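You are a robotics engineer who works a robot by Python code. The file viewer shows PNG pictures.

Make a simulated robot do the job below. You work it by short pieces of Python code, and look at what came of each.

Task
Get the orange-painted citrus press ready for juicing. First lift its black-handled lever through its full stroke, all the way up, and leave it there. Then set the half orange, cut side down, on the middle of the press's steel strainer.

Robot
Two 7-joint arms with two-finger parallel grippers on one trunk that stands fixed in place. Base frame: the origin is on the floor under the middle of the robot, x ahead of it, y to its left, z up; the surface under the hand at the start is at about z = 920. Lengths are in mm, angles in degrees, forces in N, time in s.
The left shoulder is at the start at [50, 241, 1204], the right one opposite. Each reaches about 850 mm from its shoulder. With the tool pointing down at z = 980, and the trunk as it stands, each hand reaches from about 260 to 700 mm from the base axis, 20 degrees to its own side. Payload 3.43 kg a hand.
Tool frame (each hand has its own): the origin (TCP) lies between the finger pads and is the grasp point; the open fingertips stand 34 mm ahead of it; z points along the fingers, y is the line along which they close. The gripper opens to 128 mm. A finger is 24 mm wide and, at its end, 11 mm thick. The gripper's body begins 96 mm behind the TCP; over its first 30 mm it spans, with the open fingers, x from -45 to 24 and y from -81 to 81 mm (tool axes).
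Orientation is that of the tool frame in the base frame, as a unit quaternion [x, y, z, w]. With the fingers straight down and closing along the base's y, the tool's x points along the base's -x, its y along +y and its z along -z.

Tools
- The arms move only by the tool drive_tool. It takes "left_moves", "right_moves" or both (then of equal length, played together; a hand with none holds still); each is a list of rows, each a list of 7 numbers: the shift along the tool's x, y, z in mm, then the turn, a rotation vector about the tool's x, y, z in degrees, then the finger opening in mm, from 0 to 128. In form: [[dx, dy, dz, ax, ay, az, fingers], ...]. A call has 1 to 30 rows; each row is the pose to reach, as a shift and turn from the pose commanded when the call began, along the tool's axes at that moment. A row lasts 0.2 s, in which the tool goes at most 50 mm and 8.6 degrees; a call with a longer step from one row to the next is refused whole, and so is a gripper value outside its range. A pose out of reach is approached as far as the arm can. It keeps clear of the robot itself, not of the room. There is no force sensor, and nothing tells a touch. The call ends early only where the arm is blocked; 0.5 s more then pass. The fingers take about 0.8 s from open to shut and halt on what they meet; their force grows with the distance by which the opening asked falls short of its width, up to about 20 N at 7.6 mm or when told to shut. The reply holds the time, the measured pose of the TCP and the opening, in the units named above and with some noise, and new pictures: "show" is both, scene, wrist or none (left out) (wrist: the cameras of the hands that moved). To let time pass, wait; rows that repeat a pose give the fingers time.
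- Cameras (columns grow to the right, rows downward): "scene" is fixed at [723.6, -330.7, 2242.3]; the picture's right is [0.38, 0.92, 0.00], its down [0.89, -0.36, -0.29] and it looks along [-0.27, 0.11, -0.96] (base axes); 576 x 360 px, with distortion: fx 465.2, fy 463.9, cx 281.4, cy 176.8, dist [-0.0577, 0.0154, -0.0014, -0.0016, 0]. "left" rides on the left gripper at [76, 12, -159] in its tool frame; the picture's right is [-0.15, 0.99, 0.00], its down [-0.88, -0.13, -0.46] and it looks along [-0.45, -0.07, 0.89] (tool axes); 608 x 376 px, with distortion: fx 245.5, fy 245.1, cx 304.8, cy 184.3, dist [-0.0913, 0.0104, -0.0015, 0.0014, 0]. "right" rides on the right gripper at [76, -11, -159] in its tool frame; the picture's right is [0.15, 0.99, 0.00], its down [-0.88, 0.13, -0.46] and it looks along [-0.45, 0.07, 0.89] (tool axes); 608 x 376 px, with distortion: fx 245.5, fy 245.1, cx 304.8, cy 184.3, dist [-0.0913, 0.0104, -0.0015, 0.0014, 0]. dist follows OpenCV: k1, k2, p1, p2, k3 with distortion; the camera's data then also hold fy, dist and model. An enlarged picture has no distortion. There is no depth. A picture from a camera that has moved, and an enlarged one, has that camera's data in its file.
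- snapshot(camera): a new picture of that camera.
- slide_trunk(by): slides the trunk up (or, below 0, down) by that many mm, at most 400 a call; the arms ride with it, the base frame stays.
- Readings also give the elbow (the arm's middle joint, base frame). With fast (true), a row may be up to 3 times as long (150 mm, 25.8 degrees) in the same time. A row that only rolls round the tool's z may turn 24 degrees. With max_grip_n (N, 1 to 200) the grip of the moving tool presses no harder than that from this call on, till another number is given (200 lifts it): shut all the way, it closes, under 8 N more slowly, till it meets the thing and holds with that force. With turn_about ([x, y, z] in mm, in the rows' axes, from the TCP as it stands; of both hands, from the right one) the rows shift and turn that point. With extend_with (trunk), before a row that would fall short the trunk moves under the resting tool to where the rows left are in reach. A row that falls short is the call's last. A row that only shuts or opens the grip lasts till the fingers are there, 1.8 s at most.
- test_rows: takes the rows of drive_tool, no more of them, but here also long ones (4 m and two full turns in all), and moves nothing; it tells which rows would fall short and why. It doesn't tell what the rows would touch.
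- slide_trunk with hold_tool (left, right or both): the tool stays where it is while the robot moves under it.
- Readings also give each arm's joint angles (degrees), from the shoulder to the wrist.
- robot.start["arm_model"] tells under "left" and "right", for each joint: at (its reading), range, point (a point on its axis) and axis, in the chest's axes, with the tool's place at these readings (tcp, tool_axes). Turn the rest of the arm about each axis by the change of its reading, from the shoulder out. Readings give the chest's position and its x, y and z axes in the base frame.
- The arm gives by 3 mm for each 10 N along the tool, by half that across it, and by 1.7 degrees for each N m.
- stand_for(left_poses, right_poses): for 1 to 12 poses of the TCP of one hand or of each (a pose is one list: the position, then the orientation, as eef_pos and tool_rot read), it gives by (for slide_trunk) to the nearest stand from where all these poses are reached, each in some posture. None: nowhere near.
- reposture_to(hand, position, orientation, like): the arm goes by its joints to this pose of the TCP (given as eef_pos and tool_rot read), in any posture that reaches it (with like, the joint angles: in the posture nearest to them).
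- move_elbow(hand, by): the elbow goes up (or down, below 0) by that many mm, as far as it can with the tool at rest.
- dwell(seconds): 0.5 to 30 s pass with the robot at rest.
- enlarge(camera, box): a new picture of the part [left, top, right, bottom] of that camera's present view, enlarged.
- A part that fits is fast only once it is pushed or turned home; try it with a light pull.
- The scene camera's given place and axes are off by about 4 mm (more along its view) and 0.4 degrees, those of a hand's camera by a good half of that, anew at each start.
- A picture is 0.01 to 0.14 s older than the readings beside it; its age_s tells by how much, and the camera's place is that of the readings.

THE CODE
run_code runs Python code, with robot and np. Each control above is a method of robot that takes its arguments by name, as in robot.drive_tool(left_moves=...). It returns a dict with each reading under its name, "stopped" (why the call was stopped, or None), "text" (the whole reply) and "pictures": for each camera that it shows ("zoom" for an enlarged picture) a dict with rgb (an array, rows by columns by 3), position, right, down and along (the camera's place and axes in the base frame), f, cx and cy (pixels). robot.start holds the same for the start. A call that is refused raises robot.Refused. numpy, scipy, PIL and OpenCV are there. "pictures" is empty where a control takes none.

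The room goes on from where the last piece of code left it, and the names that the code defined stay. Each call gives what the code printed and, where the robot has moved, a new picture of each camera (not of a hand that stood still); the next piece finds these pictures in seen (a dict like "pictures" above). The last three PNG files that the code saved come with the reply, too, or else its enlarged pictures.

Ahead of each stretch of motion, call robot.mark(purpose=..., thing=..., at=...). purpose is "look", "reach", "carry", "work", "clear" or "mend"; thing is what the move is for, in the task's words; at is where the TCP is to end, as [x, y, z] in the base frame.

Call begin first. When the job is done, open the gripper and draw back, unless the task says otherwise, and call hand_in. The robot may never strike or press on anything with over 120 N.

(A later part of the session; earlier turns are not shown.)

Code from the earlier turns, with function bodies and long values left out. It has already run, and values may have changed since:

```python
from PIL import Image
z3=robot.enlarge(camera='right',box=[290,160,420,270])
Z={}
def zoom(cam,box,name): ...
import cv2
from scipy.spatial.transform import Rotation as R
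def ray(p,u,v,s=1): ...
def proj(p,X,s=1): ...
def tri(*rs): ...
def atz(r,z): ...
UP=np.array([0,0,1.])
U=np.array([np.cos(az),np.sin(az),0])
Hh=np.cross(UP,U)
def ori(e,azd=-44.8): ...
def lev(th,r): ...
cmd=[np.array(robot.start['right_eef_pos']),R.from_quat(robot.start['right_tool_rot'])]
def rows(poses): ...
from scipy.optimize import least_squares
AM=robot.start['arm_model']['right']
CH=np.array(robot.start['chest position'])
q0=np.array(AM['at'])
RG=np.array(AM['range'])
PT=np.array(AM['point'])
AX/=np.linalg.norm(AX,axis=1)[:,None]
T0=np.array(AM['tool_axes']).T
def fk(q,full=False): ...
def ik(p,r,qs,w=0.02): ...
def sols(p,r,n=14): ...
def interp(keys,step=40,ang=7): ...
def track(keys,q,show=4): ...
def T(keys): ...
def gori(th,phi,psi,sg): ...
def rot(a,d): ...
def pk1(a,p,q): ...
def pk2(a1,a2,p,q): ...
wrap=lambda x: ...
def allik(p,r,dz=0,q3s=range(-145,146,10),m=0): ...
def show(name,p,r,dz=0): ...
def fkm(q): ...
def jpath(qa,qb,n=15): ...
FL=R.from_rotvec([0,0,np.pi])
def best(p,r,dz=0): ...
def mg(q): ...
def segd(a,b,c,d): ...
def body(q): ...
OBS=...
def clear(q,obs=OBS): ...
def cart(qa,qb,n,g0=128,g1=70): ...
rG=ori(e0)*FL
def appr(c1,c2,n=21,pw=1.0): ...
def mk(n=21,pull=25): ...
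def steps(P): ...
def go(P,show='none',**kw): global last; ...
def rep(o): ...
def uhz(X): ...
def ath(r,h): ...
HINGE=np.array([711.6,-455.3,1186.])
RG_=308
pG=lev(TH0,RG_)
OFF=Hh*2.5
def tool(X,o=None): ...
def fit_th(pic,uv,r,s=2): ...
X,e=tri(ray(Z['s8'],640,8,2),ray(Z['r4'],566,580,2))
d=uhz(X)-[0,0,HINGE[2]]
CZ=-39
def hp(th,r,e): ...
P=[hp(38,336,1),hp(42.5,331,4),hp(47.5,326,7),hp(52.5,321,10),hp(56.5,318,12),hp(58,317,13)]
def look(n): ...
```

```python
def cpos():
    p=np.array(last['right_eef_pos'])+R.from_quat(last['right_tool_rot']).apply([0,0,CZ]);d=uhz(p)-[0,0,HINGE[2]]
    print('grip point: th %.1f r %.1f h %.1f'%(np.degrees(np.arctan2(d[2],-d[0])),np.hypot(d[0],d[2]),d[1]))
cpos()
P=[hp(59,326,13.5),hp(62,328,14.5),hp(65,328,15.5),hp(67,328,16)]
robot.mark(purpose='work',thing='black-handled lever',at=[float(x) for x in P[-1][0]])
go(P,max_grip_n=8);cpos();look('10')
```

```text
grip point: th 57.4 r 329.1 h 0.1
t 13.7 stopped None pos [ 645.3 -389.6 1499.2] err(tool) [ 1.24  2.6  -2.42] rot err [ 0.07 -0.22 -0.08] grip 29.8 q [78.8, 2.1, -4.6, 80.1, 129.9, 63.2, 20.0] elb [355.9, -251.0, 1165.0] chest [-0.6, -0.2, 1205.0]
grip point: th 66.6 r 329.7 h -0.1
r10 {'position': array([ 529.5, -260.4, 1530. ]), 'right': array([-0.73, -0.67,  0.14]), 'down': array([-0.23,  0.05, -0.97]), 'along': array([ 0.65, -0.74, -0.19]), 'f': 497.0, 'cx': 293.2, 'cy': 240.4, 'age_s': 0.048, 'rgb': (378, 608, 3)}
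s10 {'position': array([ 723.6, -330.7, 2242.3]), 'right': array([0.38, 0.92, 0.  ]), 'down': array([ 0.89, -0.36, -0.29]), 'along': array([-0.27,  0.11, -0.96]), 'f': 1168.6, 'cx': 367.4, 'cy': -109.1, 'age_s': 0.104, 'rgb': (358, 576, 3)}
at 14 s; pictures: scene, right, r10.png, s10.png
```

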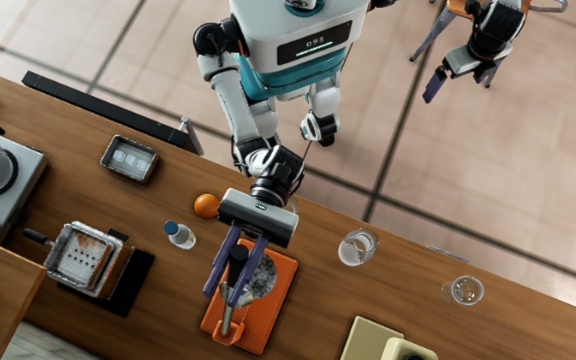

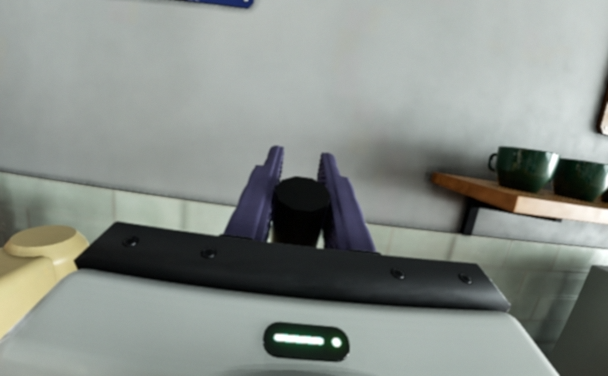

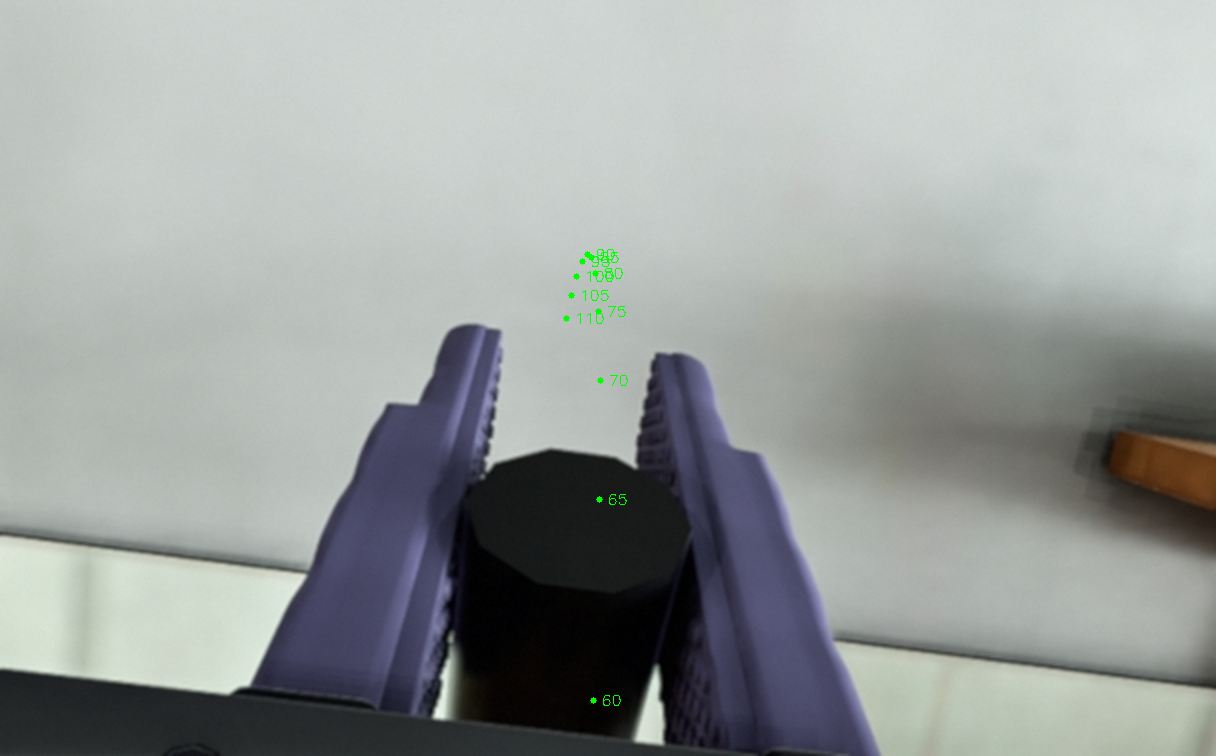

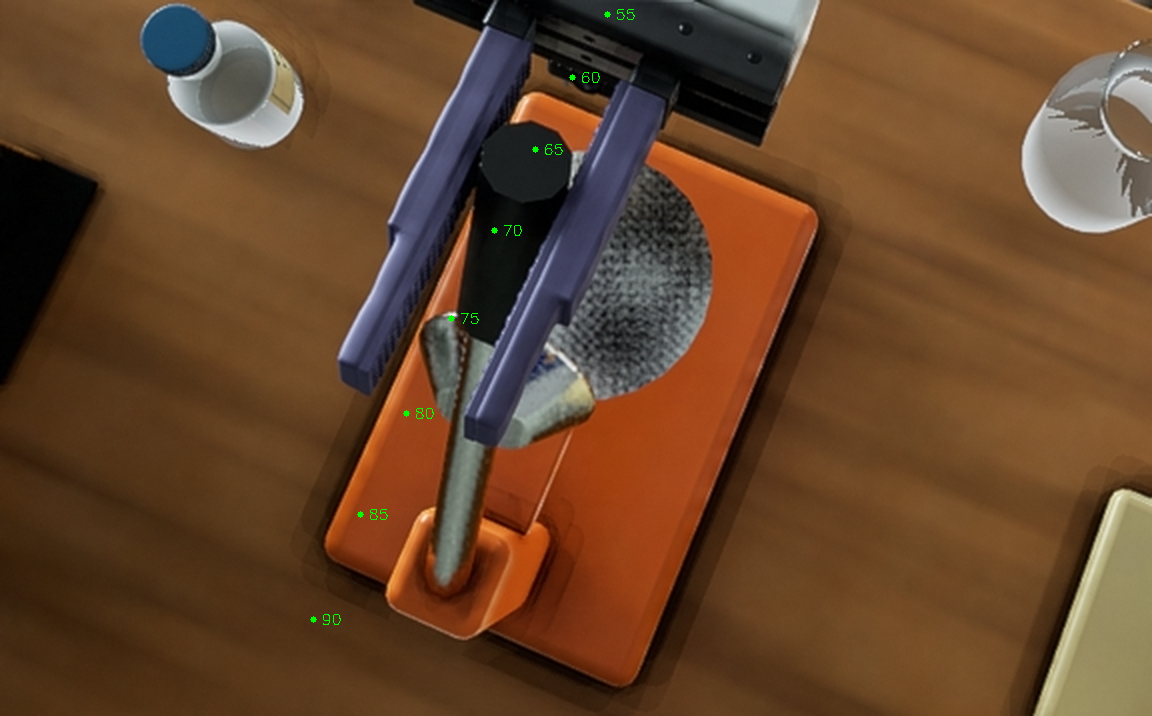

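```python
def blob(pic):
    g=pic['rgb'].astype(float).max(2)[150:235,265:340]
    m=g<45;row=np.where(m[:,28:42].mean(1)>.8)[0][0]
    return int(row+150),int(m[:60].sum())
b0=blob(robot.snapshot(camera='right')['pictures']['right']);print(b0)
th=67;e=16
while th<87:
    P=[hp(th+7*s,328,e+2.7*s) for s in(.3,.65,.9,1)];th+=7;e+=2.7
    robot.mark(purpose='work',thing='black-handled lever',at=[float(x) for x in P[-1][0]])
    go(P,show='wrist');cpos()
    b=blob(last['pictures']['right']);ez=cmd[1].inv().apply(np.array(last['right_eef_pos'])-cmd[0])[2];print(th,b,ez)
    if ez<-4.5 or abs(b[0]-b0[0])>4 or last['stopped']:break
    b0=b
look('11')
```

```text
(178, 1727)
t 14.7 stopped None pos [ 671.8 -416.2 1516.4] err(tool) [ 3.21  2.8  -1.37] rot err [-0.25 -0.42  0.01] grip 30.4 q [82.6, 4.7, -3.8, 70.3, 129.0, 55.6, 24.9] elb [359.2, -264.0, 1185.4] chest [-1.0, -0.6, 1205.0]
grip point: th 73.7 r 331.4 h -0.1
74 (180, 1696) -1.3672465217796583
t 16.0 stopped None pos [ 697.7 -443.4 1528.8] err(tool) [ 5.48  3.85 -1.34] rot err [ 0.26 -0.33  0.01] grip 30.4 q [86.6, 7.6, -3.6, 59.3, 126.5, 47.1, 31.7] elb [357.3, -280.8, 1209.0] chest [-0.7, -0.3, 1204.1]
grip point: th 80.6 r 333.3 h -1.5
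81 (183, 1581) -1.3435000709970621
t 17.0 stopped None pos [ 724.3 -468.7 1534.9] err(tool) [ 7.05  3.06 -3.09] rot err [ 0.7  -0.56  0.23] grip 30.4 q [91.9, 10.2, -4.5, 45.1, 120.2, 38.3, 42.7] elb [354.8, -292.9, 1235.4] chest [-3.0, 0.8, 1204.0]
grip point: th 87.0 r 333.8 h -1.0
88 (197, 1131) -3.089941218663059
r11 {'position': array([ 606.7, -339. , 1541.3]), 'right': array([-0.73, -0.67,  0.14]), 'down': array([-0.14, -0.05, -0.99]), 'along': array([ 0.67, -0.74, -0.06]), 'f': 497.0, 'cx': 293.2, 'cy': 240.4, 'age_s': 0.044, 'rgb': (378, 608, 3)}
s11 {'position': array([ 723.6, -330.7, 2242.3]), 'right': array([0.38, 0.92, 0.  ]), 'down': array([ 0.89, -0.36, -0.29]), 'along': array([-0.27,  0.11, -0.96]), 'f': 1168.6, 'cx': 367.4, 'cy': -109.1, 'age_s': 0.066, 'rgb': (358, 576, 3)}
at 17 s; pictures: scene, right, r11.png, s11.png
```

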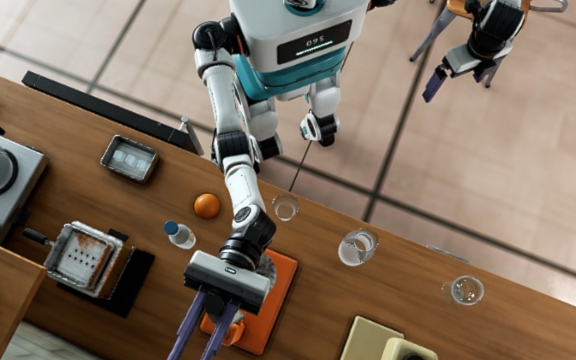

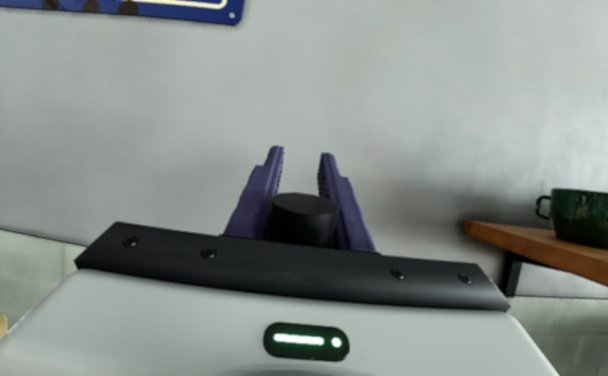

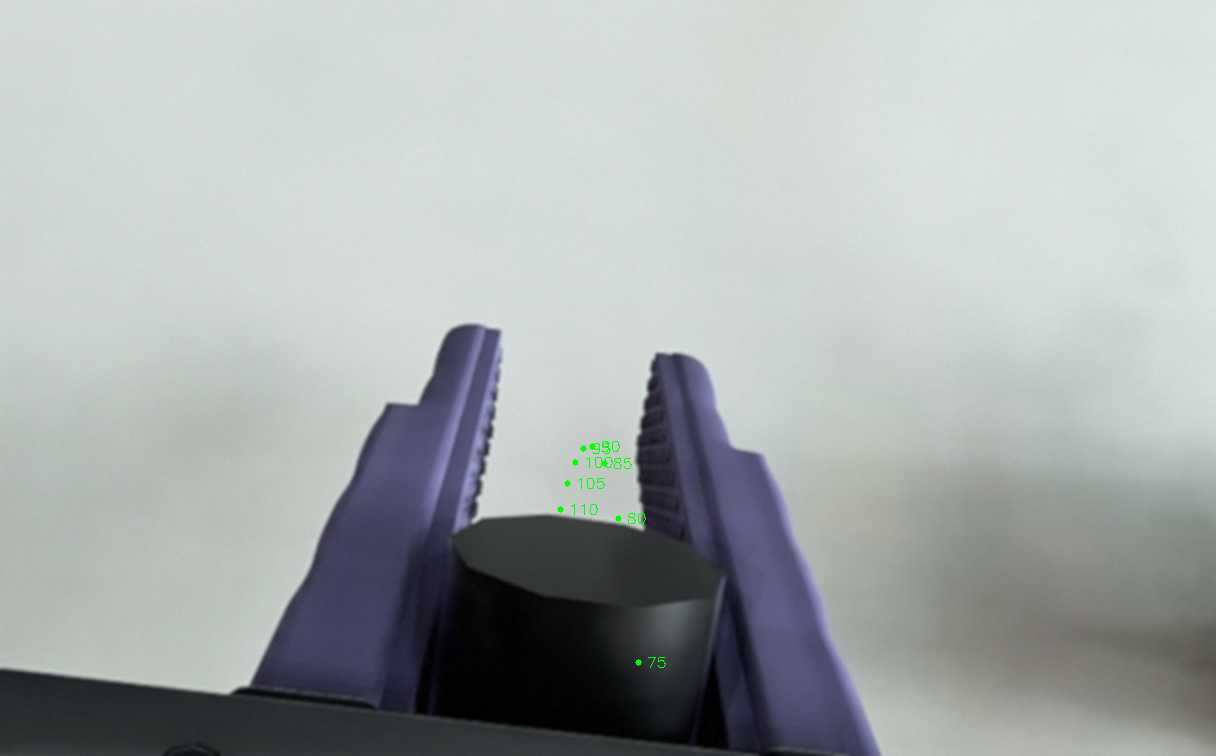

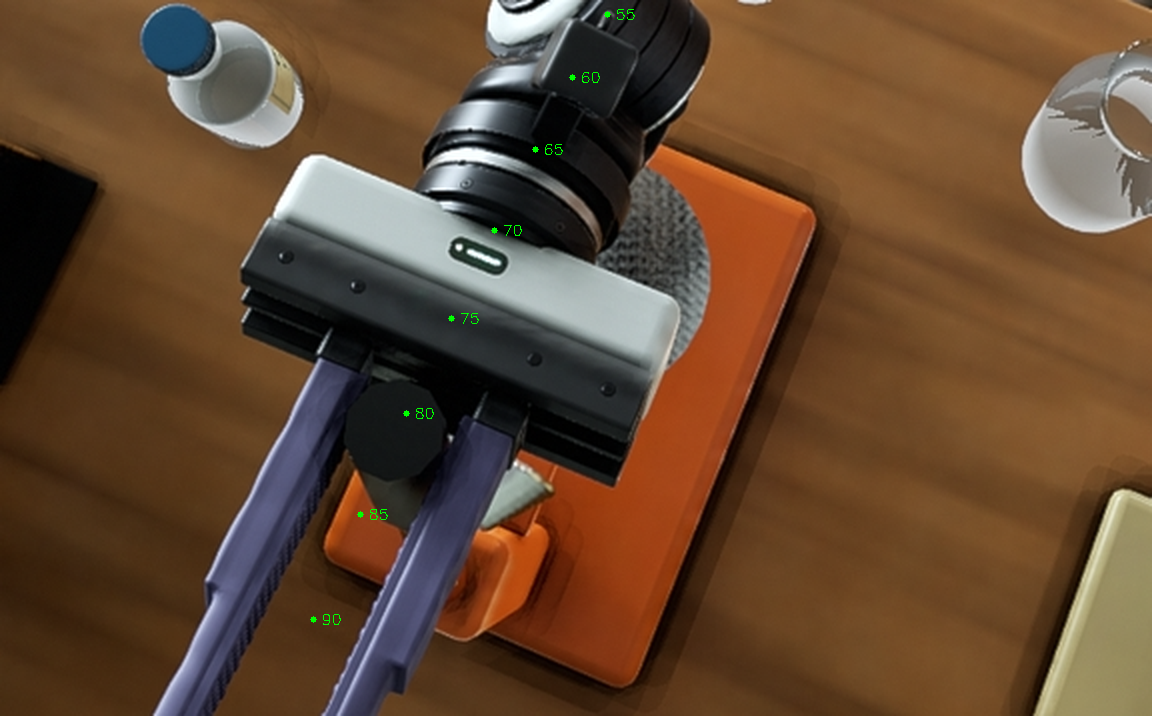

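```python
def gray(z):return cv2.cvtColor(z['rgb'],cv2.COLOR_RGB2GRAY).astype(np.float32)
a,b=gray(Z['s10']),gray(Z['s11'])
for nm,(x0,y0,x1,y1) in {'press corner':(375,85,425,150),'press back':(280,300,345,355),'bottle':(60,0,160,80)}.items():
    print(nm,cv2.phaseCorrelate(a[y0:y1,x0:x1],b[y0:y1,x0:x1],cv2.createHanningWindow((x1-x0,y1-y0),cv2.CV_32F)))
# counter height: mat corner
print('mat',tri(ray(Z['s3'],84,680,2),ray(Z['l1'],138,96,2)), tri(ray(Z['s3'],84,680,2),ray(z3['pictures']['zoom'],73,220)),tri(ray(Z['s3'],84,680,2),ray(Z['r3'],1001,561,2)))
# orange: fit a dome to its outlines
def outline(z,seed):
    hsv=cv2.cvtColor(z['rgb'],cv2.COLOR_RGB2HSV);m=((hsv[...,1]>205)&(hsv[...,2]>60)|(hsv[...,2]>185)).astype(np.uint8)
    return m
obs=[(Z['s3'],[(552,123),(665,230),(550,347),(438,235),(471,155),(632,156),(631,315),(471,313)],2),
     (Z['l2'],[(325,141),(221,218),(499,288),(412,346),(300,320),(440,192),(255,157),(480,326),(243,273)],2),
     (z3['pictures']['zoom'],[(305,160),(358,210),(320,195),(320,125),(355,109),(392,200)],1)]
from scipy.spatial import ConvexHull
ph=np.linspace(0,2*np.pi,72);el=np.linspace(0,np.pi/2,19)
DM=np.array([[np.cos(e)*np.cos(p),np.cos(e)*np.sin(p),np.sin(e)] for e in el for p in ph])
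def projn(p,X,s):
    X=X-p['position'];c=np.c_[X@p['right'],X@p['down'],X@p['along']];return (np.c_[p['cx']+p['f']*c[:,0]/c[:,2],p['cy']+p['f']*c[:,1]/c[:,2]]+.5)*s-.5
def resid(x):
    out=[]
    for i,(pic,pts,s) in enumerate(obs):
        off=x[5+2*i:7+2*i];c=x[:3]+off[0]*pic['right']+off[1]*pic['down']
        Hq=ConvexHull(projn(pic,c+DM*[x[3],x[3],x[4]],s)).equations
        sc=np.linalg.norm(x[:3]-pic['position'])/pic['f']/s
        out+=[(Hq[:,:2]@np.array(q)+Hq[:,2]).max()*sc/.4 for q in pts]+list(off/3)
    return np.array(out)
s=least_squares(resid,[358,-414,920,37,35,0,0,0,0,0,0],diff_step=None);print(s.x,s.cost)
```

```text
press corner ((-0.8184542471924026, -0.24457078780513086), 0.8353655370076497)
press back ((-0.18479203645751596, 0.16532980526025653), 0.9643942232485171)
bottle ((-0.04357966202689312, 0.012463827302376274), 0.9889265295267106)
mat (array([ 494.3 , -563.58, 1022.83]), [37.5, 37.5]) (array([ 439.48, -600.39,  932.27]), [2.7, 2.7]) (array([ 490.42, -563.26, 1022.51]), [34.3, 34.3])
[ 360.99 -413.1   924.46   37.13   32.58   -1.43   -2.76    4.47   -0.4
   -5.06    3.02] 36.91664351147026
at 17 s; pictures: none, as the robot has not moved
```

```python
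def show2(name,p,r):
    print(name)
    L=allik(p,r,0,range(-140,141,10),m=5)
    for q in sorted(L,key=lambda q:q[5]>0)[::2]:
        if q[5]<0 or q[2]>60:print('   ',q.round(),fkm(q)[2][3].round())
for a in(-45,-20):
    show2(f'pick {a}',np.array([358,-414,958.]),ori(-68,a))
    show2(f'place {a}',np.array([606,-351,1156.]),ori(-68,a))
```

```text
pick -45
    [ 133.   89. -140.  135.   64.  -86.   93.] [  73. -551. 1204.]
    [ 114.   90. -120.  135.   63.  -86.   92.] [  72. -551. 1203.]
    [  94.   90. -100.  135.   63.  -86.   92.] [  72. -551. 1202.]
    [ 74.  90. -80. 135.  63. -86.  92.] [  72. -551. 1201.]
    [ 54.  90. -60. 135.  63. -86.  92.] [  72. -551. 1201.]
    [ 34.  89. -40. 135.  63. -87.  92.] [  72. -551. 1200.]
    [ 14.  89. -20. 135.  63. -87.  92.] [  72. -551. 1197.]
    [ -2.  81.   0. 135.  60. -95.  88.] [  69. -547. 1153.]
    [-17.  92.  10. 135.  64. -84.  93.] [  74. -551. 1212.]
    [-37.  91.  30. 135.  64. -86.  93.] [  73. -551. 1205.]
    [-57.  90.  50. 135.  63. -86.  92.] [  73. -551. 1203.]
place -45
    [ 135.   29. -140.   70.  113.  -76.   69.] [ 258. -382. 1388.]
    [ 125.   36. -120.   70.   98.  -86.   72.] [ 269. -409. 1348.]
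    [ 115.   39. -100.   70.   85.  -96.   72.] [ 282. -421. 1307.]
    [ 103.   39.  -80.   70.   72. -105.   70.] [ 296. -421. 1267.]
    [  83.  -18.   40.   70.  -64. -109.    5.] [ 349. -159. 1186.]
    [ 135.  -18.  140.   70.   32.   61. -161.] [ 274. -159. 1404.]
pick -20
    [ 116.   99. -120.  136.   65.  -78.   59.] [  25. -550. 1181.]
    [  94.   98. -100.  136.   66.  -75.   61.] [  26. -551. 1199.]
    [ 72.  98. -80. 136.  67. -72.  62.] [  28. -551. 1215.]
    [ 50.  99. -60. 136.  68. -69.  64.] [  31. -550. 1233.]
    [-41.  77.  40. 136.  63. -84.  57.] [  23. -546. 1150.]
    [ 139.   -7.  140.  136.  -70.  -33. -109.] [ 266. -217. 1427.]
place -20
    [ 138.   36. -140.   75.  115.  -69.   44.] [ 237. -412. 1385.]
    [ 128.   42. -120.   75.  100.  -79.   47.] [ 248. -438. 1343.]
    [ 116.   45. -100.   75.   89.  -88.   48.] [ 261. -448. 1302.]
    [104.  45. -80.  75.  77. -97.  47.] [ 275. -448. 1263.]
    [  92.   42.  -60.   75.   65. -106.   44.] [ 291. -438. 1224.]
at 17 s; pictures: none, as the robot has not moved
```

```python
TH=80
OBS2=dict(OBS);OBS2['lever']=(lev(TH,0),lev(TH,345),15)
cupc=lev(TH,140)+36*(-U*np.sin(np.radians(TH))+UP*np.cos(np.radians(TH))*-1)
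OBS2['cup']=(cupc,lev(TH,140),37);STRC=np.array([611.1,-356.1,1117.]);OBS2['strainer']=(STRC-[0,0,30],STRC-[0,0,45],62)
qc=np.array(last['right_joint angles']);pc=np.array(last['right_eef_pos']);rc=cmd[1]
pB=pc-rc.apply([0,0,135]);qB,_=ik(pB,rc,qc,.1);print(pB,qB.round())
ORC=np.array([359.5,-413.5,922.])
res=[]
for a in(-60,-45,-30):
  for fl in(0,1):
    r=ori(-68,a)*(FL if fl else R.identity());p=ORC+[0,0,38]-r.apply([0,0,130])+[0,0,30]
    for q in allik(p,r,0,range(-140,30,10),m=8):
        if q[5]<0 and q[4]>0:res.append((jpath(qB,q)[3],a,fl,q,p,r))
res.sort(key=lambda x:x[0])
for L_,a,fl,q,p,r in res[:24]:
    C=[clear(qB+(q-qB)*s,OBS2) for s in np.linspace(0,1,13)]
    print(a,fl,q.round(),np.round(jpath(qB,q)),{k:min(c[k][0] for c in C) for k in('bottle','lever','cup','strainer','edge')})
```

```text
[ 636.86 -381.87 1479.78] [ 70.   4.  -7.  87. 126.  56.  25.]
-60 1 [ 154.   72. -130.  134.   97. -104.  -67.] [ 513.    0. 1117. 1390.] {'bottle': 109, 'lever': 24, 'cup': 104, 'strainer': 112, 'edge': 143}
-60 0 [ 154.   72. -130.  134.   97. -104.  113.] [ 513.    0. 1117. 1390.] {'bottle': 109, 'lever': 24, 'cup': 104, 'strainer': 122, 'edge': 143}
at 17 s; pictures: none, as the robot has not moved
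```

```python
res=[]
for a in(-75,-60,-45,-30,-15,0,15):
 for tl in(15,25,35):
  for fl in(0,1):
    r=ori(-90+tl,a)*(FL if fl else R.identity());p=ORC+[0,0,38+90]
    L=[q for q in allik(p,r,0,range(-140,141,10),m=6) if q[4]>0]
    if L:
        q=min(L,key=lambda q:jpath(qB,q,9)[3]);res.append((jpath(qB,q)[3],a,tl,fl,q,p,r,len(L)))
res.sort(key=lambda x:x[0])
for L_,a,tl,fl,q,p,r,n in res[:44]:
    C=[clear(qB+(q-qB)*s,OBS2) for s in np.linspace(0,1,11)]
    print(a,tl,fl,n,q.round().astype(int),np.round(jpath(qB,q)).astype(int),[min(c[k][0] for c in C) for k in('bottle','lever','cup','strainer','edge')])
```

```text
15 35 0 7 [-34  61  60 134  83 -87   5] [107   0 966 604] [10, -25, 11, 60, -7]
15 25 0 6 [-24  69  50 130  85 -96  10] [ 89   0 987 613] [16, -27, 15, 39, 12]
15 15 0 17 [-30  82  50 124  91 -96  14] [103   0 997 620] [11, -25, 7, 42, 25]
0 25 1 5 [ -39   74   60  134   82  -91 -150] [115   0 980 624] [10, -14, 17, 53, 7]
0 25 0 5 [-39  74  60 134  82 -91  30] [115   0 980 624] [19, -18, 14, 57, 7]
0 15 1 18 [ -31   83   50  127   89  -96 -149] [102   0 998 625] [15, -18, 18, 42, 26]
0 15 0 18 [-31  83  50 127  89 -96  31] [102   0 998 626] [12, -22, 11, 36, 26]
-15 15 1 20 [ -32   86   50  128   87  -97 -131] [ 103    0 1001  632] [18, -16, 19, 46, 28]
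-15 15 0 20 [-32  86  50 128  87 -97  49] [ 103    0 1001  632] [16, -19, 14, 32, 28]
-15 25 1 10 [ -41   79   60  136   78  -93 -130] [115   0 984 633] [17, -11, 18, 53, 10]
-15 25 0 10 [-41  79  60 136  78 -93  50] [115   0 984 633] [21, -15, 19, 47, 10]
-30 15 1 22 [ -34   89   50  128   86  -97 -113] [ 105    0 1003  637] [24, -15, 19, 38, 30]
-30 15 0 22 [-34  89  50 128  86 -97  67] [ 105    0 1003  638] [22, -17, 16, 29, 30]
-45 15 1 20 [-36  94  50 128  86 -98 -96] [ 108    0 1005  642] [28, -14, 19, 30, 34]
-45 15 0 20 [-36  94  50 128  86 -98  84] [ 108    0 1005  642] [25, -16, 16, 29, 34]
-30 25 1 19 [ -44   85   60  137   75  -96 -110] [116   0 990 642] [27, -8, 17, 48, 15]
-30 25 0 19 [-44  85  60 137  75 -96  70] [116   0 990 643] [24, -11, 22, 40, 15]
-60 15 1 14 [-37  98  50 126  87 -99 -80] [ 112    0 1008  644] [27, -14, 17, 25, 39]
-60 15 0 14 [-37  98  50 126  87 -99 100] [ 112    0 1008  645] [28, -16, 16, 31, 39]
-45 25 1 21 [-46  92  60 136  75 -99 -91] [119   0 995 649] [29, -6, 16, 38, 22]
-45 25 0 21 [-46  92  60 136  75 -99  89] [119   0 995 650] [28, -9, 23, 38, 22]
-75 15 1 8 [ -57  100   70  124   88 -104  -64] [152   0 995 652] [10, -5, 0, 50, 23]
-75 15 0 8 [ -57  100   70  124   88 -104  116] [152   0 995 652] [10, -7, 14, 40, 23]
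-60 25 1 11 [ -58   98   70  133   77 -104  -73] [140   0 992 653] [17, 0, 6, 45, 21]
-60 25 0 11 [ -58   98   70  133   77 -104  107] [140   0 992 653] [21, -3, 19, 43, 21]
15 35 1 4 [ 102  -16   90  134  106  107 -129] [ 240    0 1117  769] [-11, 15, 104, 152, 124]
15 15 1 3 [ 139  -16  120  124   69   62 -107] [ 358    0 1117  996] [21, 24, 104, 152, 117]
15 25 1 2 [ 142  -11  120  130   79   61 -120] [ 383    0 1117 1052] [18, 24, 104, 152, 120]
-75 25 1 4 [ 120   77 -110  129   80 -107  -57] [ 445    0 1117 1328] [48, 24, 104, 54, 132]
-75 25 0 4 [ 120   77 -110  129   80 -107  123] [ 445    0 1117 1328] [48, 24, 104, 65, 134]
-75 35 1 2 [ 134   69 -130  133   76 -105  -49] [ 507    0 1117 1447] [43, 24, 104, 61, 117]
-75 35 0 2 [ 134   69 -130  133   76 -105  131] [ 507    0 1117 1447] [43, 24, 104, 71, 132]
at 17 s; pictures: none, as the robot has not moved
```

```python
from scipy.optimize import minimize
from math import comb
print('tray',atz(ray(Z['s5'],160,318,2),965),atz(ray(Z['s5'],385,405,2),965),atz(ray(Z['s5'],310,575,2),965),atz(ray(Z['s5'],68,470,2),965))
KS=[np.array([[0,-a[2],a[1]],[a[2],0,-a[0]],[-a[1],a[0],0]]) for a in AX]
def fkv(Q):
    n=len(Q);Rm=np.tile(np.eye(3),(n,1,1));t=np.zeros((n,3));pts=[]
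    for i in range(7):
        pts.append(Rm@PT[i]+t+CH);a=np.radians(Q[:,i]-q0[i])[:,None,None]
        Ri=np.eye(3)+np.sin(a)*KS[i]+(1-np.cos(a))*(KS[i]@KS[i])
        t=t+np.einsum('nij,nj->ni',Rm,PT[i]-Ri@PT[i]);Rm=Rm@Ri
    return Rm@np.array(AM['tcp'])+t+CH,Rm@T0,pts
HS=np.array([[0,y,z,16] for y in(-55,55) for z in(-70,-20,28)]+[[-10,y,-112,38] for y in(-55,0,55)]+[[76,-8,-165,32],[0,0,-170,45],[0,0,-236,55]],float)
OBS2['tray']=(np.array([160,-590,930.]),np.array([215,-535,930.]),60)
OBS2['ctr']=(np.array([150,-480,900.]),np.array([400,-230,900.]),22)
OBS2['blender']=(np.array([100,-930,920.]),np.array([100,-930,1400.]),140)
def clv(Q):
    p,Rm,pts=fkv(Q)
    S_=np.concatenate([p[:,None]+np.einsum('nij,kj->nki',Rm,HS[:,:3])]+[(pts[3]+(pts[5]-pts[3])*s)[:,None] for s in(0,.25,.5,.75)],1);rad=np.r_[HS[:,3],[62,55,50,50]]
    out=[]
    for k,(a,b,r_) in OBS2.items():
        d=b-a;s=np.clip((S_-a)@d/(d@d),0,1);out.append((np.linalg.norm(S_-a-s[...,None]*d,axis=2)-rad-r_).min(1))
    return np.array(out),p,Rm,pts
N=25;ss=np.linspace(0,1,N);BZ=np.array([[comb(4,k)*s**k*(1-s)**(4-k) for k in range(5)] for s in ss])
def plan(pe,re_,qe,qs):
    def f(x):
        Cp=np.vstack([qs,x.reshape(4,7)]);Q=BZ@Cp;c,p,Rm,pts=clv(Q)
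        need=np.minimum(60,c[:,:1].clip(0)+ss*200)
        dp=np.diff(p,axis=0);dR=np.diff(Rm,axis=0).reshape(N-1,9);dq=np.diff(Q,axis=0)
        lim=np.maximum(0,RG[:,0]+14-Q)+np.maximum(0,Q-RG[:,1]+14)
        return np.r_[dp.ravel()*.15,dR.ravel()*22,dq.ravel()*.35,np.maximum(0,need-c).ravel()*1.,lim.ravel()*1.,(p[-1]-pe)*5,(Rm[-1]-re_.as_matrix()).ravel()*1000]
    x0=np.array([qs+(qe-qs)*s for s in(.25,.5,.75,1)]).ravel()
    s=least_squares(f,x0,max_nfev=60);return np.vstack([qs,s.x.reshape(4,7)]),s.cost
PL={}
for a,tl,fl,qe in((-45,20,0,[-10,88,20,130,75,-95,85]),(-45,20,1,[-10,88,20,130,75,-95,-95]),(-20,20,0,[-20,80,40,130,80,-95,55]),(-20,20,1,[-20,80,40,130,80,-95,-125])):
    r=ori(-90+tl,a)*(FL if fl else R.identity());p=ORC+[0,0,38+90]
    Cp,cost=plan(p,r,np.array(qe,float),qB);Q=BZ@Cp;c,P_,Rm,pts=clv(Q);PL[a,fl]=(Cp,p,r)
    print(a,fl,round(cost),dict(zip(OBS2,c.min(1).round())),'len',np.linalg.norm(np.diff(P_,axis=0),axis=1).sum())
    for i in range(0,N,4):print('    ',P_[i].round(),Rm[i][:,2],Q[i].round(),pts[3][i].round())
    T([(pB,rc,70)]+[(P_[i],R.from_matrix(Rm[i]),90) for i in range(1,N)]+[(ORC+[0,0,38],r,90)])
```

```text
tray [  63.01 -587.29  965.  ] [ 153.41 -493.84  965.  ] [ 226.1  -556.96  965.  ] [ 125.53 -654.56  965.  ]
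-45 0 516 {'bottle': np.float64(60.0), 'glass': np.float64(85.0), 'lever': np.float64(29.0), 'edge': np.float64(114.0), 'carafe': np.float64(227.0), 'cup': np.float64(60.0), 'strainer': np.float64(60.0), 'tray': np.float64(59.0), 'ctr': np.float64(103.0), 'blender': np.float64(178.0)} len 536.1309958450202
     [ 637. -382. 1480.] [ 0.65 -0.64  0.41] [ 70.   4.  -7.  87. 126.  56.  25.] [ 348. -262. 1117.]
     [ 601. -351. 1440.] [ 0.69 -0.32  0.65] [ 58.  38. -28. 106. 138.  52.  37.] [ 272. -423. 1085.]
     [ 574. -348. 1371.] [0.82 0.11 0.56] [ 49.  72. -36. 116. 139.  31.  52.] [ 142. -533. 1147.]
     [ 531. -353. 1294.] [0.92 0.37 0.12] [ 42. 100. -35. 121. 135.   6.  65.] [  34. -549. 1248.]
     [ 477. -359. 1209.] [ 0.84  0.35 -0.42] [ 33. 119. -27. 124. 127. -19.  74.] [ -11. -517. 1333.]
     [ 417. -373. 1123.] [ 0.57  0.13 -0.82] [ 20. 129. -17. 128. 117. -39.  79.] [   5. -487. 1389.]
     [ 360. -414. 1050.] [ 0.24 -0.24 -0.94] [  2. 134.  -8. 132.  99. -56.  86.] [  64. -468. 1417.]
every row is in reach
-45 1 905 {'bottle': np.float64(64.0), 'glass': np.float64(84.0), 'lever': np.float64(29.0), 'edge': np.float64(102.0), 'carafe': np.float64(227.0), 'cup': np.float64(60.0), 'strainer': np.float64(67.0), 'tray': np.float64(59.0), 'ctr': np.float64(94.0), 'blender': np.float64(178.0)} len 600.9867691555208
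     [ 637. -382. 1480.] [ 0.65 -0.64  0.41] [ 70.   4.  -7.  87. 126.  56.  25.] [ 348. -262. 1117.]
     [ 602. -334. 1490.] [ 0.61 -0.25  0.76] [ 59.  26. -18. 100. 129.  36.   4.] [ 301. -373. 1075.]
     [ 583. -300. 1444.] [0.68 0.32 0.66] [ 54.  55. -24. 105. 134.   7.  -7.] [ 209. -492. 1111.]
     [ 541. -301. 1352.] [0.75 0.65 0.17] [ 49.  78. -22. 107. 134. -24. -24.] [ 116. -544. 1172.]
     [ 478. -317. 1244.] [ 0.65  0.64 -0.41] [ 40.  91. -14. 110. 127. -53. -49.] [  64. -552. 1219.]
     [ 418. -358. 1135.] [ 0.44  0.31 -0.84] [ 25. 100.  -5. 118. 112. -71. -77.] [  48. -548. 1258.]
     [ 360. -414. 1050.] [ 0.24 -0.24 -0.94] [  4. 117.  -2. 132.  91. -73. -92.] [  60. -519. 1345.]
right hand would fall short: row 16, 17, 18, 19, 20, 21, 22, 23, 24, 25, 26 (row 16: the arm would meet the robot's body; short by 9.0 mm and 106.0 degrees; another posture of the arm reaches the last pose; with extend_with the robot looks for a place from which the rows are in reach)
-20 0 772 {'bottle': np.float64(42.0), 'glass': np.float64(85.0), 'lever': np.float64(29.0), 'edge': np.float64(119.0), 'carafe': np.float64(227.0), 'cup': np.float64(69.0), 'strainer': np.float64(72.0), 'tray': np.float64(59.0), 'ctr': np.float64(109.0), 'blender': np.float64(179.0)} len 579.726563772288
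     [ 637. -382. 1480.] [ 0.65 -0.64  0.41] [ 70.   4.  -7.  87. 126.  56.  25.] [ 348. -262. 1117.]
     [ 601. -346. 1460.] [ 0.66 -0.18  0.73] [ 57.  41. -27. 104. 133.  39.  39.] [ 263. -437. 1090.]
     [ 581. -334. 1406.] [0.76 0.33 0.56] [ 48.  66. -24. 107. 125.   7.  52.] [ 163. -521. 1128.]
     [ 545. -329. 1327.] [0.82 0.57 0.04] [ 37.  79.  -8. 108. 114. -30.  62.] [ 104. -545. 1166.]
     [ 478. -325. 1230.] [ 0.69  0.54 -0.47] [ 22.  82.  11. 114. 108. -63.  66.] [  84. -549. 1174.]
     [ 399. -338. 1127.] [ 0.46  0.34 -0.82] [  5.  79.  27. 125. 101. -87.  64.] [  72. -548. 1158.]
     [ 359. -413. 1050.] [ 0.32 -0.12 -0.94] [ -10.   79.   31.  133.   79. -102.   55.] [  59. -548. 1155.]
right hand would fall short: row 24 (row 24: joint 2, 5 at its end (1 is at the shoulder); short by 22.0 mm and 256.0 degrees; another posture of the arm reaches the last pose; with extend_with the robot looks for a place from which the rows are in reach)
-20 1 1150 {'bottle': np.float64(42.0), 'glass': np.float64(75.0), 'lever': np.float64(29.0), 'edge': np.float64(71.0), 'carafe': np.float64(227.0), 'cup': np.float64(60.0), 'strainer': np.float64(114.0), 'tray': np.float64(59.0), 'ctr': np.float64(66.0), 'blender': np.float64(182.0)} len 646.5452715289208
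     [ 637. -382. 1480.] [ 0.65 -0.64  0.41] [ 70.   4.  -7.  87. 126.  56.  25.] [ 348. -262. 1117.]
     [ 593. -331. 1503.] [ 0.53 -0.09  0.84] [ 55.  15.  -2.  97. 128.   9.   0.] [ 307. -324. 1050.]
     [ 553. -288. 1476.] [0.41 0.58 0.71] [ 55.  34.  -0.  91. 131. -35. -23.] [ 270. -417. 1072.]
     [ 494. -304. 1391.] [0.39 0.89 0.21] [ 53.  52.   2.  88. 130. -69. -46.] [ 215. -486. 1106.]
     [ 436. -322. 1269.] [ 0.39  0.85 -0.36] [ 42.  64.   8.  98. 122. -90. -71.] [ 155. -522. 1119.]
     [ 389. -346. 1132.] [ 0.34  0.46 -0.82] [  20.   71.   18.  116.  105. -100.  -98.] [ 101. -537. 1122.]
     [ 359. -413. 1050.] [ 0.32 -0.12 -0.94] [  -9.   79.   31.  133.   79. -102. -125.] [  60. -548. 1153.]
right hand would fall short: row 16, 17, 18, 19, 20, 21, 22, 23, 24, 25, 26 (row 16: the arm would meet the robot's body; short by 12.0 mm and 121.0 degrees; another posture of the arm reaches the last pose; with extend_with the robot looks for a place from which the rows are in reach)
at 17 s; pictures: scene
```

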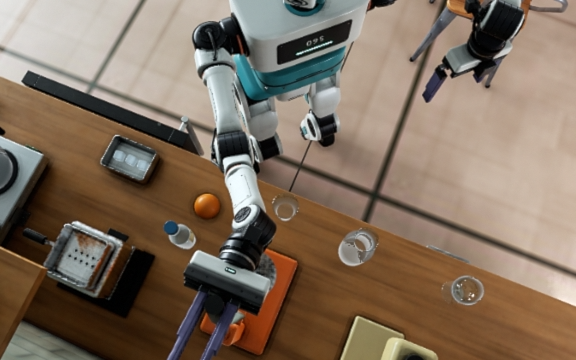

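```python
def emu(keys,q,start,W=np.ones(7)):
    out=[]
    for p,r,g in interp([start]+keys,12,3):
        for it in range(3):
            a,Rm,pts=fkm(q);Rr=np.eye(3);J=np.zeros((6,7))
            for i in range(7):
                ax=Rr@AX[i];J[:3,i]=np.cross(ax,a-pts[i]);J[3:,i]=ax*250;Rr=Rr@rot(AX[i],q[i]-q0[i])
            e=np.r_[p-a,250*R.from_matrix(r.as_matrix()@Rm.T).as_rotvec()]
            m=np.minimum(q-RG[:,0],RG[:,1]-q);w=W/(1+(10/np.maximum(m,.3))**2)
            dq=w*(J.T@np.linalg.solve((J*w)@J.T+25*np.eye(6),e));q=np.clip(q+np.degrees(dq),RG[:,0],RG[:,1])
        out.append(np.r_[q,np.linalg.norm(e)])
    return np.array(out)
qg=np.array([25.0,-4.5,-33.6,122.7,106.0,91.2,35.3])
print('check',emu([(lev(t,308),rG,0) for t in(10,25,40)]+[hp(58,329,13),hp(74,330,18.7),hp(87,333,24)],qg,(pG,rG,0))[-1].round(),qc)
Cp,p,r=PL[-45,0];Q=BZ@Cp;c,P_,Rm,pts=clv(Q)
K=[(pB,rc,70)]+[(P_[i],R.from_matrix(Rm[i]),90) for i in range(1,N)]+[(ORC+[0,0,38],r,90)]
CAR=[(ORC+[20,30,200],r,0),(STRC+[-70,60,85],r,0),(STRC+[0,0,38],r,0)]
E=emu(K+CAR,qc,(pc,rc,0));c,P_,Rm,pts=clv(E[:,:7])
for i in range(0,len(E),6):print(P_[i].round(),E[i].round(),pts[3][i].round(),list(OBS2)[c[:,i].argmin()],c[:,i].min().round())
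T(K+CAR)
```

```text
check [ 92.  10.  -6.  46. 120.  40.  44.   0.] [ 91.9  10.2  -4.5  45.1 120.2  38.3  42.7]
[ 717. -461. 1530.] [ 89.  10.  -4.  52. 121.  41.  40.   0.] [ 357. -292. 1217.] lever -15.0
[ 673. -418. 1503.] [ 77.   6.  -4.  74. 126.  49.  29.   0.] [ 356. -275. 1155.] lever 26.0
[ 630. -377. 1477.] [ 68.   5.  -6.  90. 126.  54.  24.   0.] [ 344. -264. 1104.] lever 32.0
[ 610. -359. 1458.] [ 57.  12.  -9. 101. 132.  45.  19.   0.] [ 316. -305. 1056.] lever 51.0
[ 597. -349. 1429.] [ 48.  25. -10. 108. 142.  35.  15.   0.] [ 274. -368. 1029.] ctr 45.0
[ 585. -347. 1395.] [ 39.  42. -11. 114. 153.  27.  15.   0.] [ 213. -448. 1038.] tray 17.0
[ 568. -349. 1359.] [ 31.  64. -11. 117. 160.  19.  21.   0.] [ 139. -519. 1095.] tray 55.0
[ 547. -352. 1321.] [  0.  84.  12. 120. 162.  10.  31.   0.] [  70. -551. 1178.] cup 76.0
[ 526. -357. 1278.] [-66.  83.  75. 120. 163.  -2.  26.  33.] [  35. -552. 1192.] strainer 75.0
[ 496. -357. 1238.] [-66.  81.  88. 123.  95. -34.  95.   0.] [  23. -551. 1191.] strainer 60.0
[ 467. -360. 1194.] [-66.  81.  91. 125.  95. -53.  93.   0.] [  26. -551. 1194.] strainer 75.0
[ 437. -367. 1151.] [-66.  84.  92. 126.  93. -69.  91.   0.] [  38. -552. 1199.] strainer 71.0
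[ 407. -378. 1110.] [-66.  87.  91. 128.  90. -82.  90.   0.] [  54. -552. 1206.] bottle 61.0
[ 378. -396. 1072.] [-66.  90.  86. 130.  85. -93.  88.   0.] [  70. -552. 1211.] bottle 60.0
[ 360. -414. 1028.] [-66.  91.  76. 133.  77. -96.  87.   0.] [  77. -551. 1211.] bottle 66.0
[ 359. -414.  960.] [-66.  91.  61. 134.  67. -86.  91.   0.] [  75. -551. 1204.] tray 60.0
[ 368. -401. 1029.] [-66.  95.  76. 132.  78. -96.  90.   0.] [  94. -549. 1218.] bottle 64.0
[ 377. -388. 1099.] [ -66.  101.   89.  127.   87. -106.   90.    0.] [ 123. -542. 1236.] bottle 65.0
[ 418. -363. 1141.] [ -66.  113.   94.  117.   90. -110.   91.    0.] [ 176. -520. 1261.] bottle 61.0
[ 475. -332. 1169.] [ -66.  125.   94.  103.   88. -110.   89.    0.] [ 228. -483. 1285.] strainer 42.0
[ 532. -301. 1197.] [ -66.  138.   94.   85.   86. -111.   84.    0.] [ 272. -435. 1305.] strainer 48.0
[ 580. -329. 1176.] [ -66.  140.   87.   74.   84. -103.   76.    0.] [ 281. -424. 1306.] strainer 9.0
every row is in reach
at 17 s; pictures: scene
```

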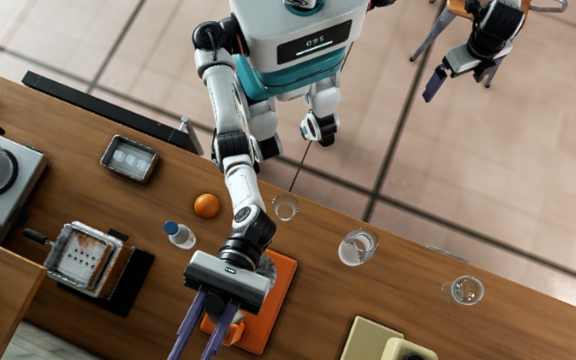

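```python
OBS2['tray']=(np.array([115,-600,925.]),np.array([172,-545,925.]),62)
def jacv(Q):
    n=len(Q);p,Rm,pts=fkv(Q);Rr=np.tile(np.eye(3),(n,1,1));J=np.zeros((n,6,7))
    for i in range(7):
        ax=Rr@AX[i];J[:,:3,i]=np.cross(ax,p-pts[i]);J[:,3:,i]=ax*250
        a=np.radians(Q[:,i]-q0[i])[:,None,None];Rr=Rr@(np.eye(3)+np.sin(a)*KS[i]+(1-np.cos(a))*(KS[i]@KS[i]))
    return J
BZ5=np.array([[comb(5,k)*s**k*(1-s)**(5-k) for k in range(6)] for s in ss])
def plan2(pe,re_,C0,qs,wn=3):
    def f(x):
        Cp=np.vstack([qs,x.reshape(5,7)]);Q=BZ5@Cp;c,p,Rm,pts=clv(Q)
        need=np.minimum(60,c[:,:1].clip(0)+ss*200)
        dp=np.diff(p,axis=0);dR=np.diff(Rm,axis=0).reshape(N-1,9);dq=np.diff(Q,axis=0)
        J=jacv((Q[1:]+Q[:-1])/2);nul=dq-np.einsum('nij,nj->ni',np.linalg.pinv(J)@J,dq)
        lim=np.maximum(0,RG[:,0]+14-Q)+np.maximum(0,Q-RG[:,1]+14)
        return np.r_[dp.ravel()*.15,dR.ravel()*22,dq.ravel()*.35,nul.ravel()*wn,np.maximum(0,need-c).ravel()*1.,lim.ravel()*1.,(p[-1]-pe)*5,(Rm[-1]-re_.as_matrix()).ravel()*1000]
    x0=np.linalg.lstsq(BZ5,C0,rcond=None)[0][1:].ravel()
    s=least_squares(f,x0,max_nfev=80);return np.vstack([qs,s.x.reshape(5,7)]),s.cost
PL2={}
for a,fl,tl in((-45,0,20),(-20,0,20)):
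    Cp,p,r=PL[a,fl];C2,cost=plan2(p,r,BZ@Cp,qB);Q=BZ5@C2;c,P_,Rm,pts=clv(Q);PL2[a]=(C2,p,r)
    print(a,round(cost),c.min(1).round(),'len',np.linalg.norm(np.diff(P_,axis=0),axis=1).sum())
    for i in range(0,N,3):print('    ',P_[i].round(),Rm[i][:,2],Q[i].round(),pts[3][i].round())
    K=[(pB,rc,70)]+[(P_[i],R.from_matrix(Rm[i]),90) for i in range(1,N)]+[(ORC+[0,0,38],r,90)]
    CAR=[(ORC+[20,30,200],r,0),(STRC+[-70,60,85],r,0),(STRC+[0,0,38],r,0)]
    E=emu(K+CAR,qc,(pc,rc,0));c,P_,Rm,pts=clv(E[:,:7])
    for i in range(0,len(E),9):print(P_[i].round(),E[i].round(),pts[3][i].round(),list(OBS2)[c[:,i].argmin()],c[:,i].min().round())
    T(K+CAR)
```

```text
-45 569 [ 60.  79.  29.  78. 227.  60.  65.  59.  69. 178.] len 559.29725503473
     [ 637. -382. 1480.] [ 0.65 -0.64  0.41] [ 70.   4.  -7.  87. 126.  56.  25.] [ 348. -262. 1117.]
     [ 608. -347. 1473.] [ 0.58 -0.33  0.74] [ 56.  19. -12.  98. 120.  34.  33.] [ 306. -336. 1055.]
     [ 602. -330. 1455.] [0.64 0.12 0.76] [ 51.  39. -14. 100. 125.  10.  37.] [ 251. -434. 1065.]
     [ 583. -330. 1413.] [0.73 0.45 0.51] [ 49.  61. -17. 101. 130. -10.  43.] [ 179. -511. 1117.]
     [ 552. -342. 1347.] [0.81 0.57 0.13] [ 47.  82. -21. 105. 131. -24.  50.] [ 101. -547. 1182.]
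     [ 509. -357. 1265.] [ 0.82  0.51 -0.28] [ 43.  98. -24. 111. 126. -35.  59.] [  38. -549. 1244.]
     [ 456. -365. 1186.] [ 0.71  0.34 -0.62] [ 36. 112. -22. 120. 119. -43.  68.] [   3. -533. 1302.]
     [ 402. -377. 1116.] [ 0.51  0.09 -0.86] [ 23. 122. -16. 128. 111. -50.  76.] [   5. -506. 1361.]
     [ 360. -414. 1050.] [ 0.24 -0.24 -0.94] [  2. 133.  -8. 132.  99. -56.  87.] [  64. -469. 1416.]
[ 717. -461. 1530.] [ 89.  10.  -4.  52. 121.  41.  40.   0.] [ 357. -292. 1217.] lever -15.0
[ 651. -396. 1489.] [ 73.   5.  -5.  82. 126.  53.  26.   0.] [ 352. -265. 1131.] lever 24.0
[ 615. -360. 1475.] [ 60.  10. -10.  95. 120.  43.  30.   0.] [ 326. -294. 1070.] lever 49.0
[ 606. -339. 1469.] [ 53.  24. -11.  99. 122.  25.  33.   0.] [ 291. -362. 1049.] lever 59.0
[ 601. -329. 1452.] [ 50.  41. -14. 100. 128.   8.  35.   0.] [ 246. -440. 1066.] cup 62.0
[ 583. -330. 1413.] [ 49.  62. -18. 101. 133.  -9.  40.   0.] [ 177. -512. 1120.] cup 71.0
[ 552. -342. 1347.] [ 50.  83. -24. 105. 133. -24.  49.   0.] [  99. -548. 1187.] cup 71.0
[ 509. -357. 1265.] [ 47.  97. -27. 111. 124. -36.  60.   0.] [  41. -550. 1238.] strainer 69.0
[ 456. -365. 1186.] [ 40. 108. -24. 120. 115. -46.  70.   0.] [   7. -539. 1284.] bottle 75.0
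[ 402. -377. 1116.] [ 27. 116. -15. 128. 106. -57.  79.   0.] [   9. -523. 1330.] bottle 60.0
[ 363. -409. 1056.] [  6. 124.  -6. 132.  96. -64.  87.   0.] [  53. -500. 1376.] bottle 64.0
[ 359. -414.  960.] [-14. 120.  -6. 134.  75. -57. 101.   0.] [ 106. -511. 1348.] bottle 66.0
[ 372. -394. 1064.] [ -2. 126.   4. 130.  98. -67.  90.   0.] [  78. -490. 1389.] bottle 64.0
[ 418. -363. 1141.] [ -9. 135.  20. 117. 113. -73.  84.   0.] [ 106. -455. 1423.] bottle 61.0
[ 503. -317. 1183.] [-28. 145.  37.  94. 116. -79.  81.   0.] [ 187. -410. 1427.] strainer 40.0
[ 580. -329. 1176.] [-46. 146.  52.  74. 107. -85.  74.   0.] [ 252. -401. 1380.] strainer 9.0
every row is in reach
-20 807 [ 42.  83.  29.  97. 227.  61.  88.  59.  89. 181.] len 602.52034518334
     [ 637. -382. 1480.] [ 0.65 -0.64  0.41] [ 70.   4.  -7.  87. 126.  56.  25.] [ 348. -262. 1117.]
     [ 610. -359. 1498.] [ 0.54 -0.3   0.79] [ 59.  21. -12.  93. 116.  30.  38.] [ 311. -347. 1072.]
     [ 583. -361. 1485.] [0.61 0.2  0.77] [ 52.  43.  -8.  97. 119.  -1.  48.] [ 244. -450. 1079.]
     [ 549. -373. 1436.] [0.72 0.51 0.47] [ 44.  62.  -1.  98. 124. -27.  50.] [ 167. -515. 1113.]
     [ 516. -371. 1368.] [0.76 0.65 0.09] [ 34.  74.   7.  99. 126. -46.  47.] [ 113. -541. 1148.]
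     [ 483. -352. 1285.] [ 0.68  0.69 -0.27] [ 23.  79.  14. 103. 123. -62.  46.] [  89. -547. 1163.]
     [ 436. -332. 1193.] [ 0.52  0.62 -0.59] [ 12.  79.  22. 112. 115. -77.  50.] [  80. -547. 1157.]
     [ 384. -346. 1108.] [ 0.38  0.35 -0.85] [  3.  77.  28. 123. 102. -92.  56.] [  71. -546. 1144.]
     [ 359. -413. 1050.] [ 0.32 -0.12 -0.94] [  -7.   78.   29.  133.   78. -103.   55.] [  62. -547. 1149.]
[ 717. -461. 1530.] [ 89.  10.  -4.  52. 121.  41.  40.   0.] [ 357. -292. 1217.] lever -15.0
[ 651. -396. 1489.] [ 73.   5.  -5.  82. 126.  53.  26.   0.] [ 352. -265. 1131.] lever 24.0
[ 620. -365. 1490.] [ 63.  11. -10.  91. 117.  41.  32.   0.] [ 330. -300. 1082.] lever 43.0
[ 602. -357. 1499.] [ 57.  27. -10.  95. 116.  18.  40.   0.] [ 294. -377. 1067.] lever 61.0
[ 581. -362. 1482.] [ 52.  45.  -8.  97. 122.  -3.  45.   0.] [ 236. -459. 1082.] cup 62.0
[ 553. -372. 1442.] [ 45.  61.  -3.  98. 126. -23.  48.   0.] [ 171. -513. 1113.] tray 67.0
[ 519. -372. 1376.] [ 34.  75.   5.  99. 129. -43.  46.   0.] [ 111. -542. 1152.] cup 77.0
[ 487. -355. 1295.] [ 21.  81.  15. 102. 126. -59.  45.   0.] [  85. -548. 1170.] strainer 104.0
[ 442. -334. 1203.] [ 11.  80.  22. 110. 117. -74.  49.   0.] [  78. -548. 1161.] bottle 79.0
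[ 389. -343. 1117.] [  2.  78.  29. 122. 104. -90.  55.   0.] [  70. -547. 1148.] bottle 74.0
[ 361. -392. 1062.] [  -6.   78.   31.  131.   86. -100.   57.    0.] [  62. -547. 1149.] bottle 53.0
[ 359. -413.  983.] [-15.  70.  25. 134.  66. -98.  52.   0.] [  42. -536. 1107.] bottle 42.0
[ 369. -399. 1041.] [ -4.  84.  20. 133.  79. -96.  59.   0.] [  68. -551. 1179.] bottle 40.0
[ 399. -373. 1131.] [ -8. 112.  28. 123. 101. -84.  61.   0.] [  84. -526. 1324.] bottle 41.0
[ 484. -327. 1174.] [-24. 132.  39. 103. 112. -76.  58.   0.] [ 155. -462. 1397.] strainer 62.0
[ 564. -316. 1186.] [-38. 143.  45.  82. 114. -77.  50.   0.] [ 218. -418. 1397.] strainer 16.0
right hand would fall short: row 24 (row 24: the arm would meet the robot's body; short by 19.0 mm and 221.0 degrees; another posture of the arm reaches the last pose; with extend_with the robot looks for a place from which the rows are in reach)
at 17 s; pictures: scene
```

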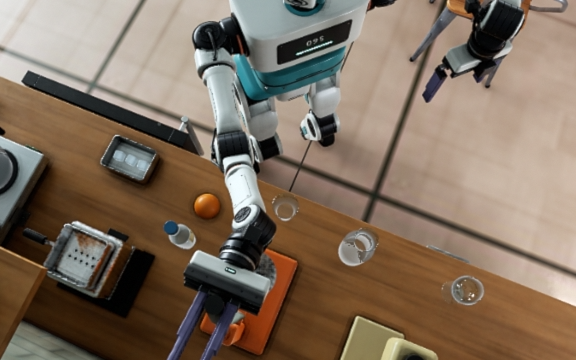

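```python
pm=np.array(last['right_eef_pos'])+OFF-rc.apply([1,0,0])
pB2=pB+OFF
P=[(pm,rc,70),(pm,rc,70),(pm-rc.apply([0,0,3]),rc,70)]+[(pm+(pB2-pm)*s,rc,70+10*s) for s in(.15,.42,.74,1)]
robot.mark(purpose='clear',thing='black-handled lever',at=[float(x) for x in pB2])
go(P,max_grip_n=200);look('12')
```

```text
t 18.9 stopped None pos [ 637.9 -379.9 1476.8] err(tool) [-2.45  0.37 -1.8 ] rot err [ 0.1   0.2  -0.03] grip 79.9 q [69.6, 4.6, -7.3, 87.1, 125.7, 56.3, 26.3] elb [348.3, -265.9, 1116.3] chest [0.8, -0.7, 1205.6]
r12 {'position': array([ 520.7, -246.9, 1482.1]), 'right': array([-0.74, -0.66,  0.14]), 'down': array([-0.13, -0.06, -0.99]), 'along': array([ 0.66, -0.75, -0.04]), 'f': 497.0, 'cx': 293.2, 'cy': 240.4, 'age_s': 0.034, 'rgb': (378, 608, 3)}
s12 {'position': array([ 723.6, -330.7, 2242.3]), 'right': array([0.38, 0.92, 0.  ]), 'down': array([ 0.89, -0.36, -0.29]), 'along': array([-0.27,  0.11, -0.96]), 'f': 1168.6, 'cx': 367.4, 'cy': -109.1, 'age_s': 0.057, 'rgb': (358, 576, 3)}
at 19 s; pictures: scene, right, r12.png, s12.png
```

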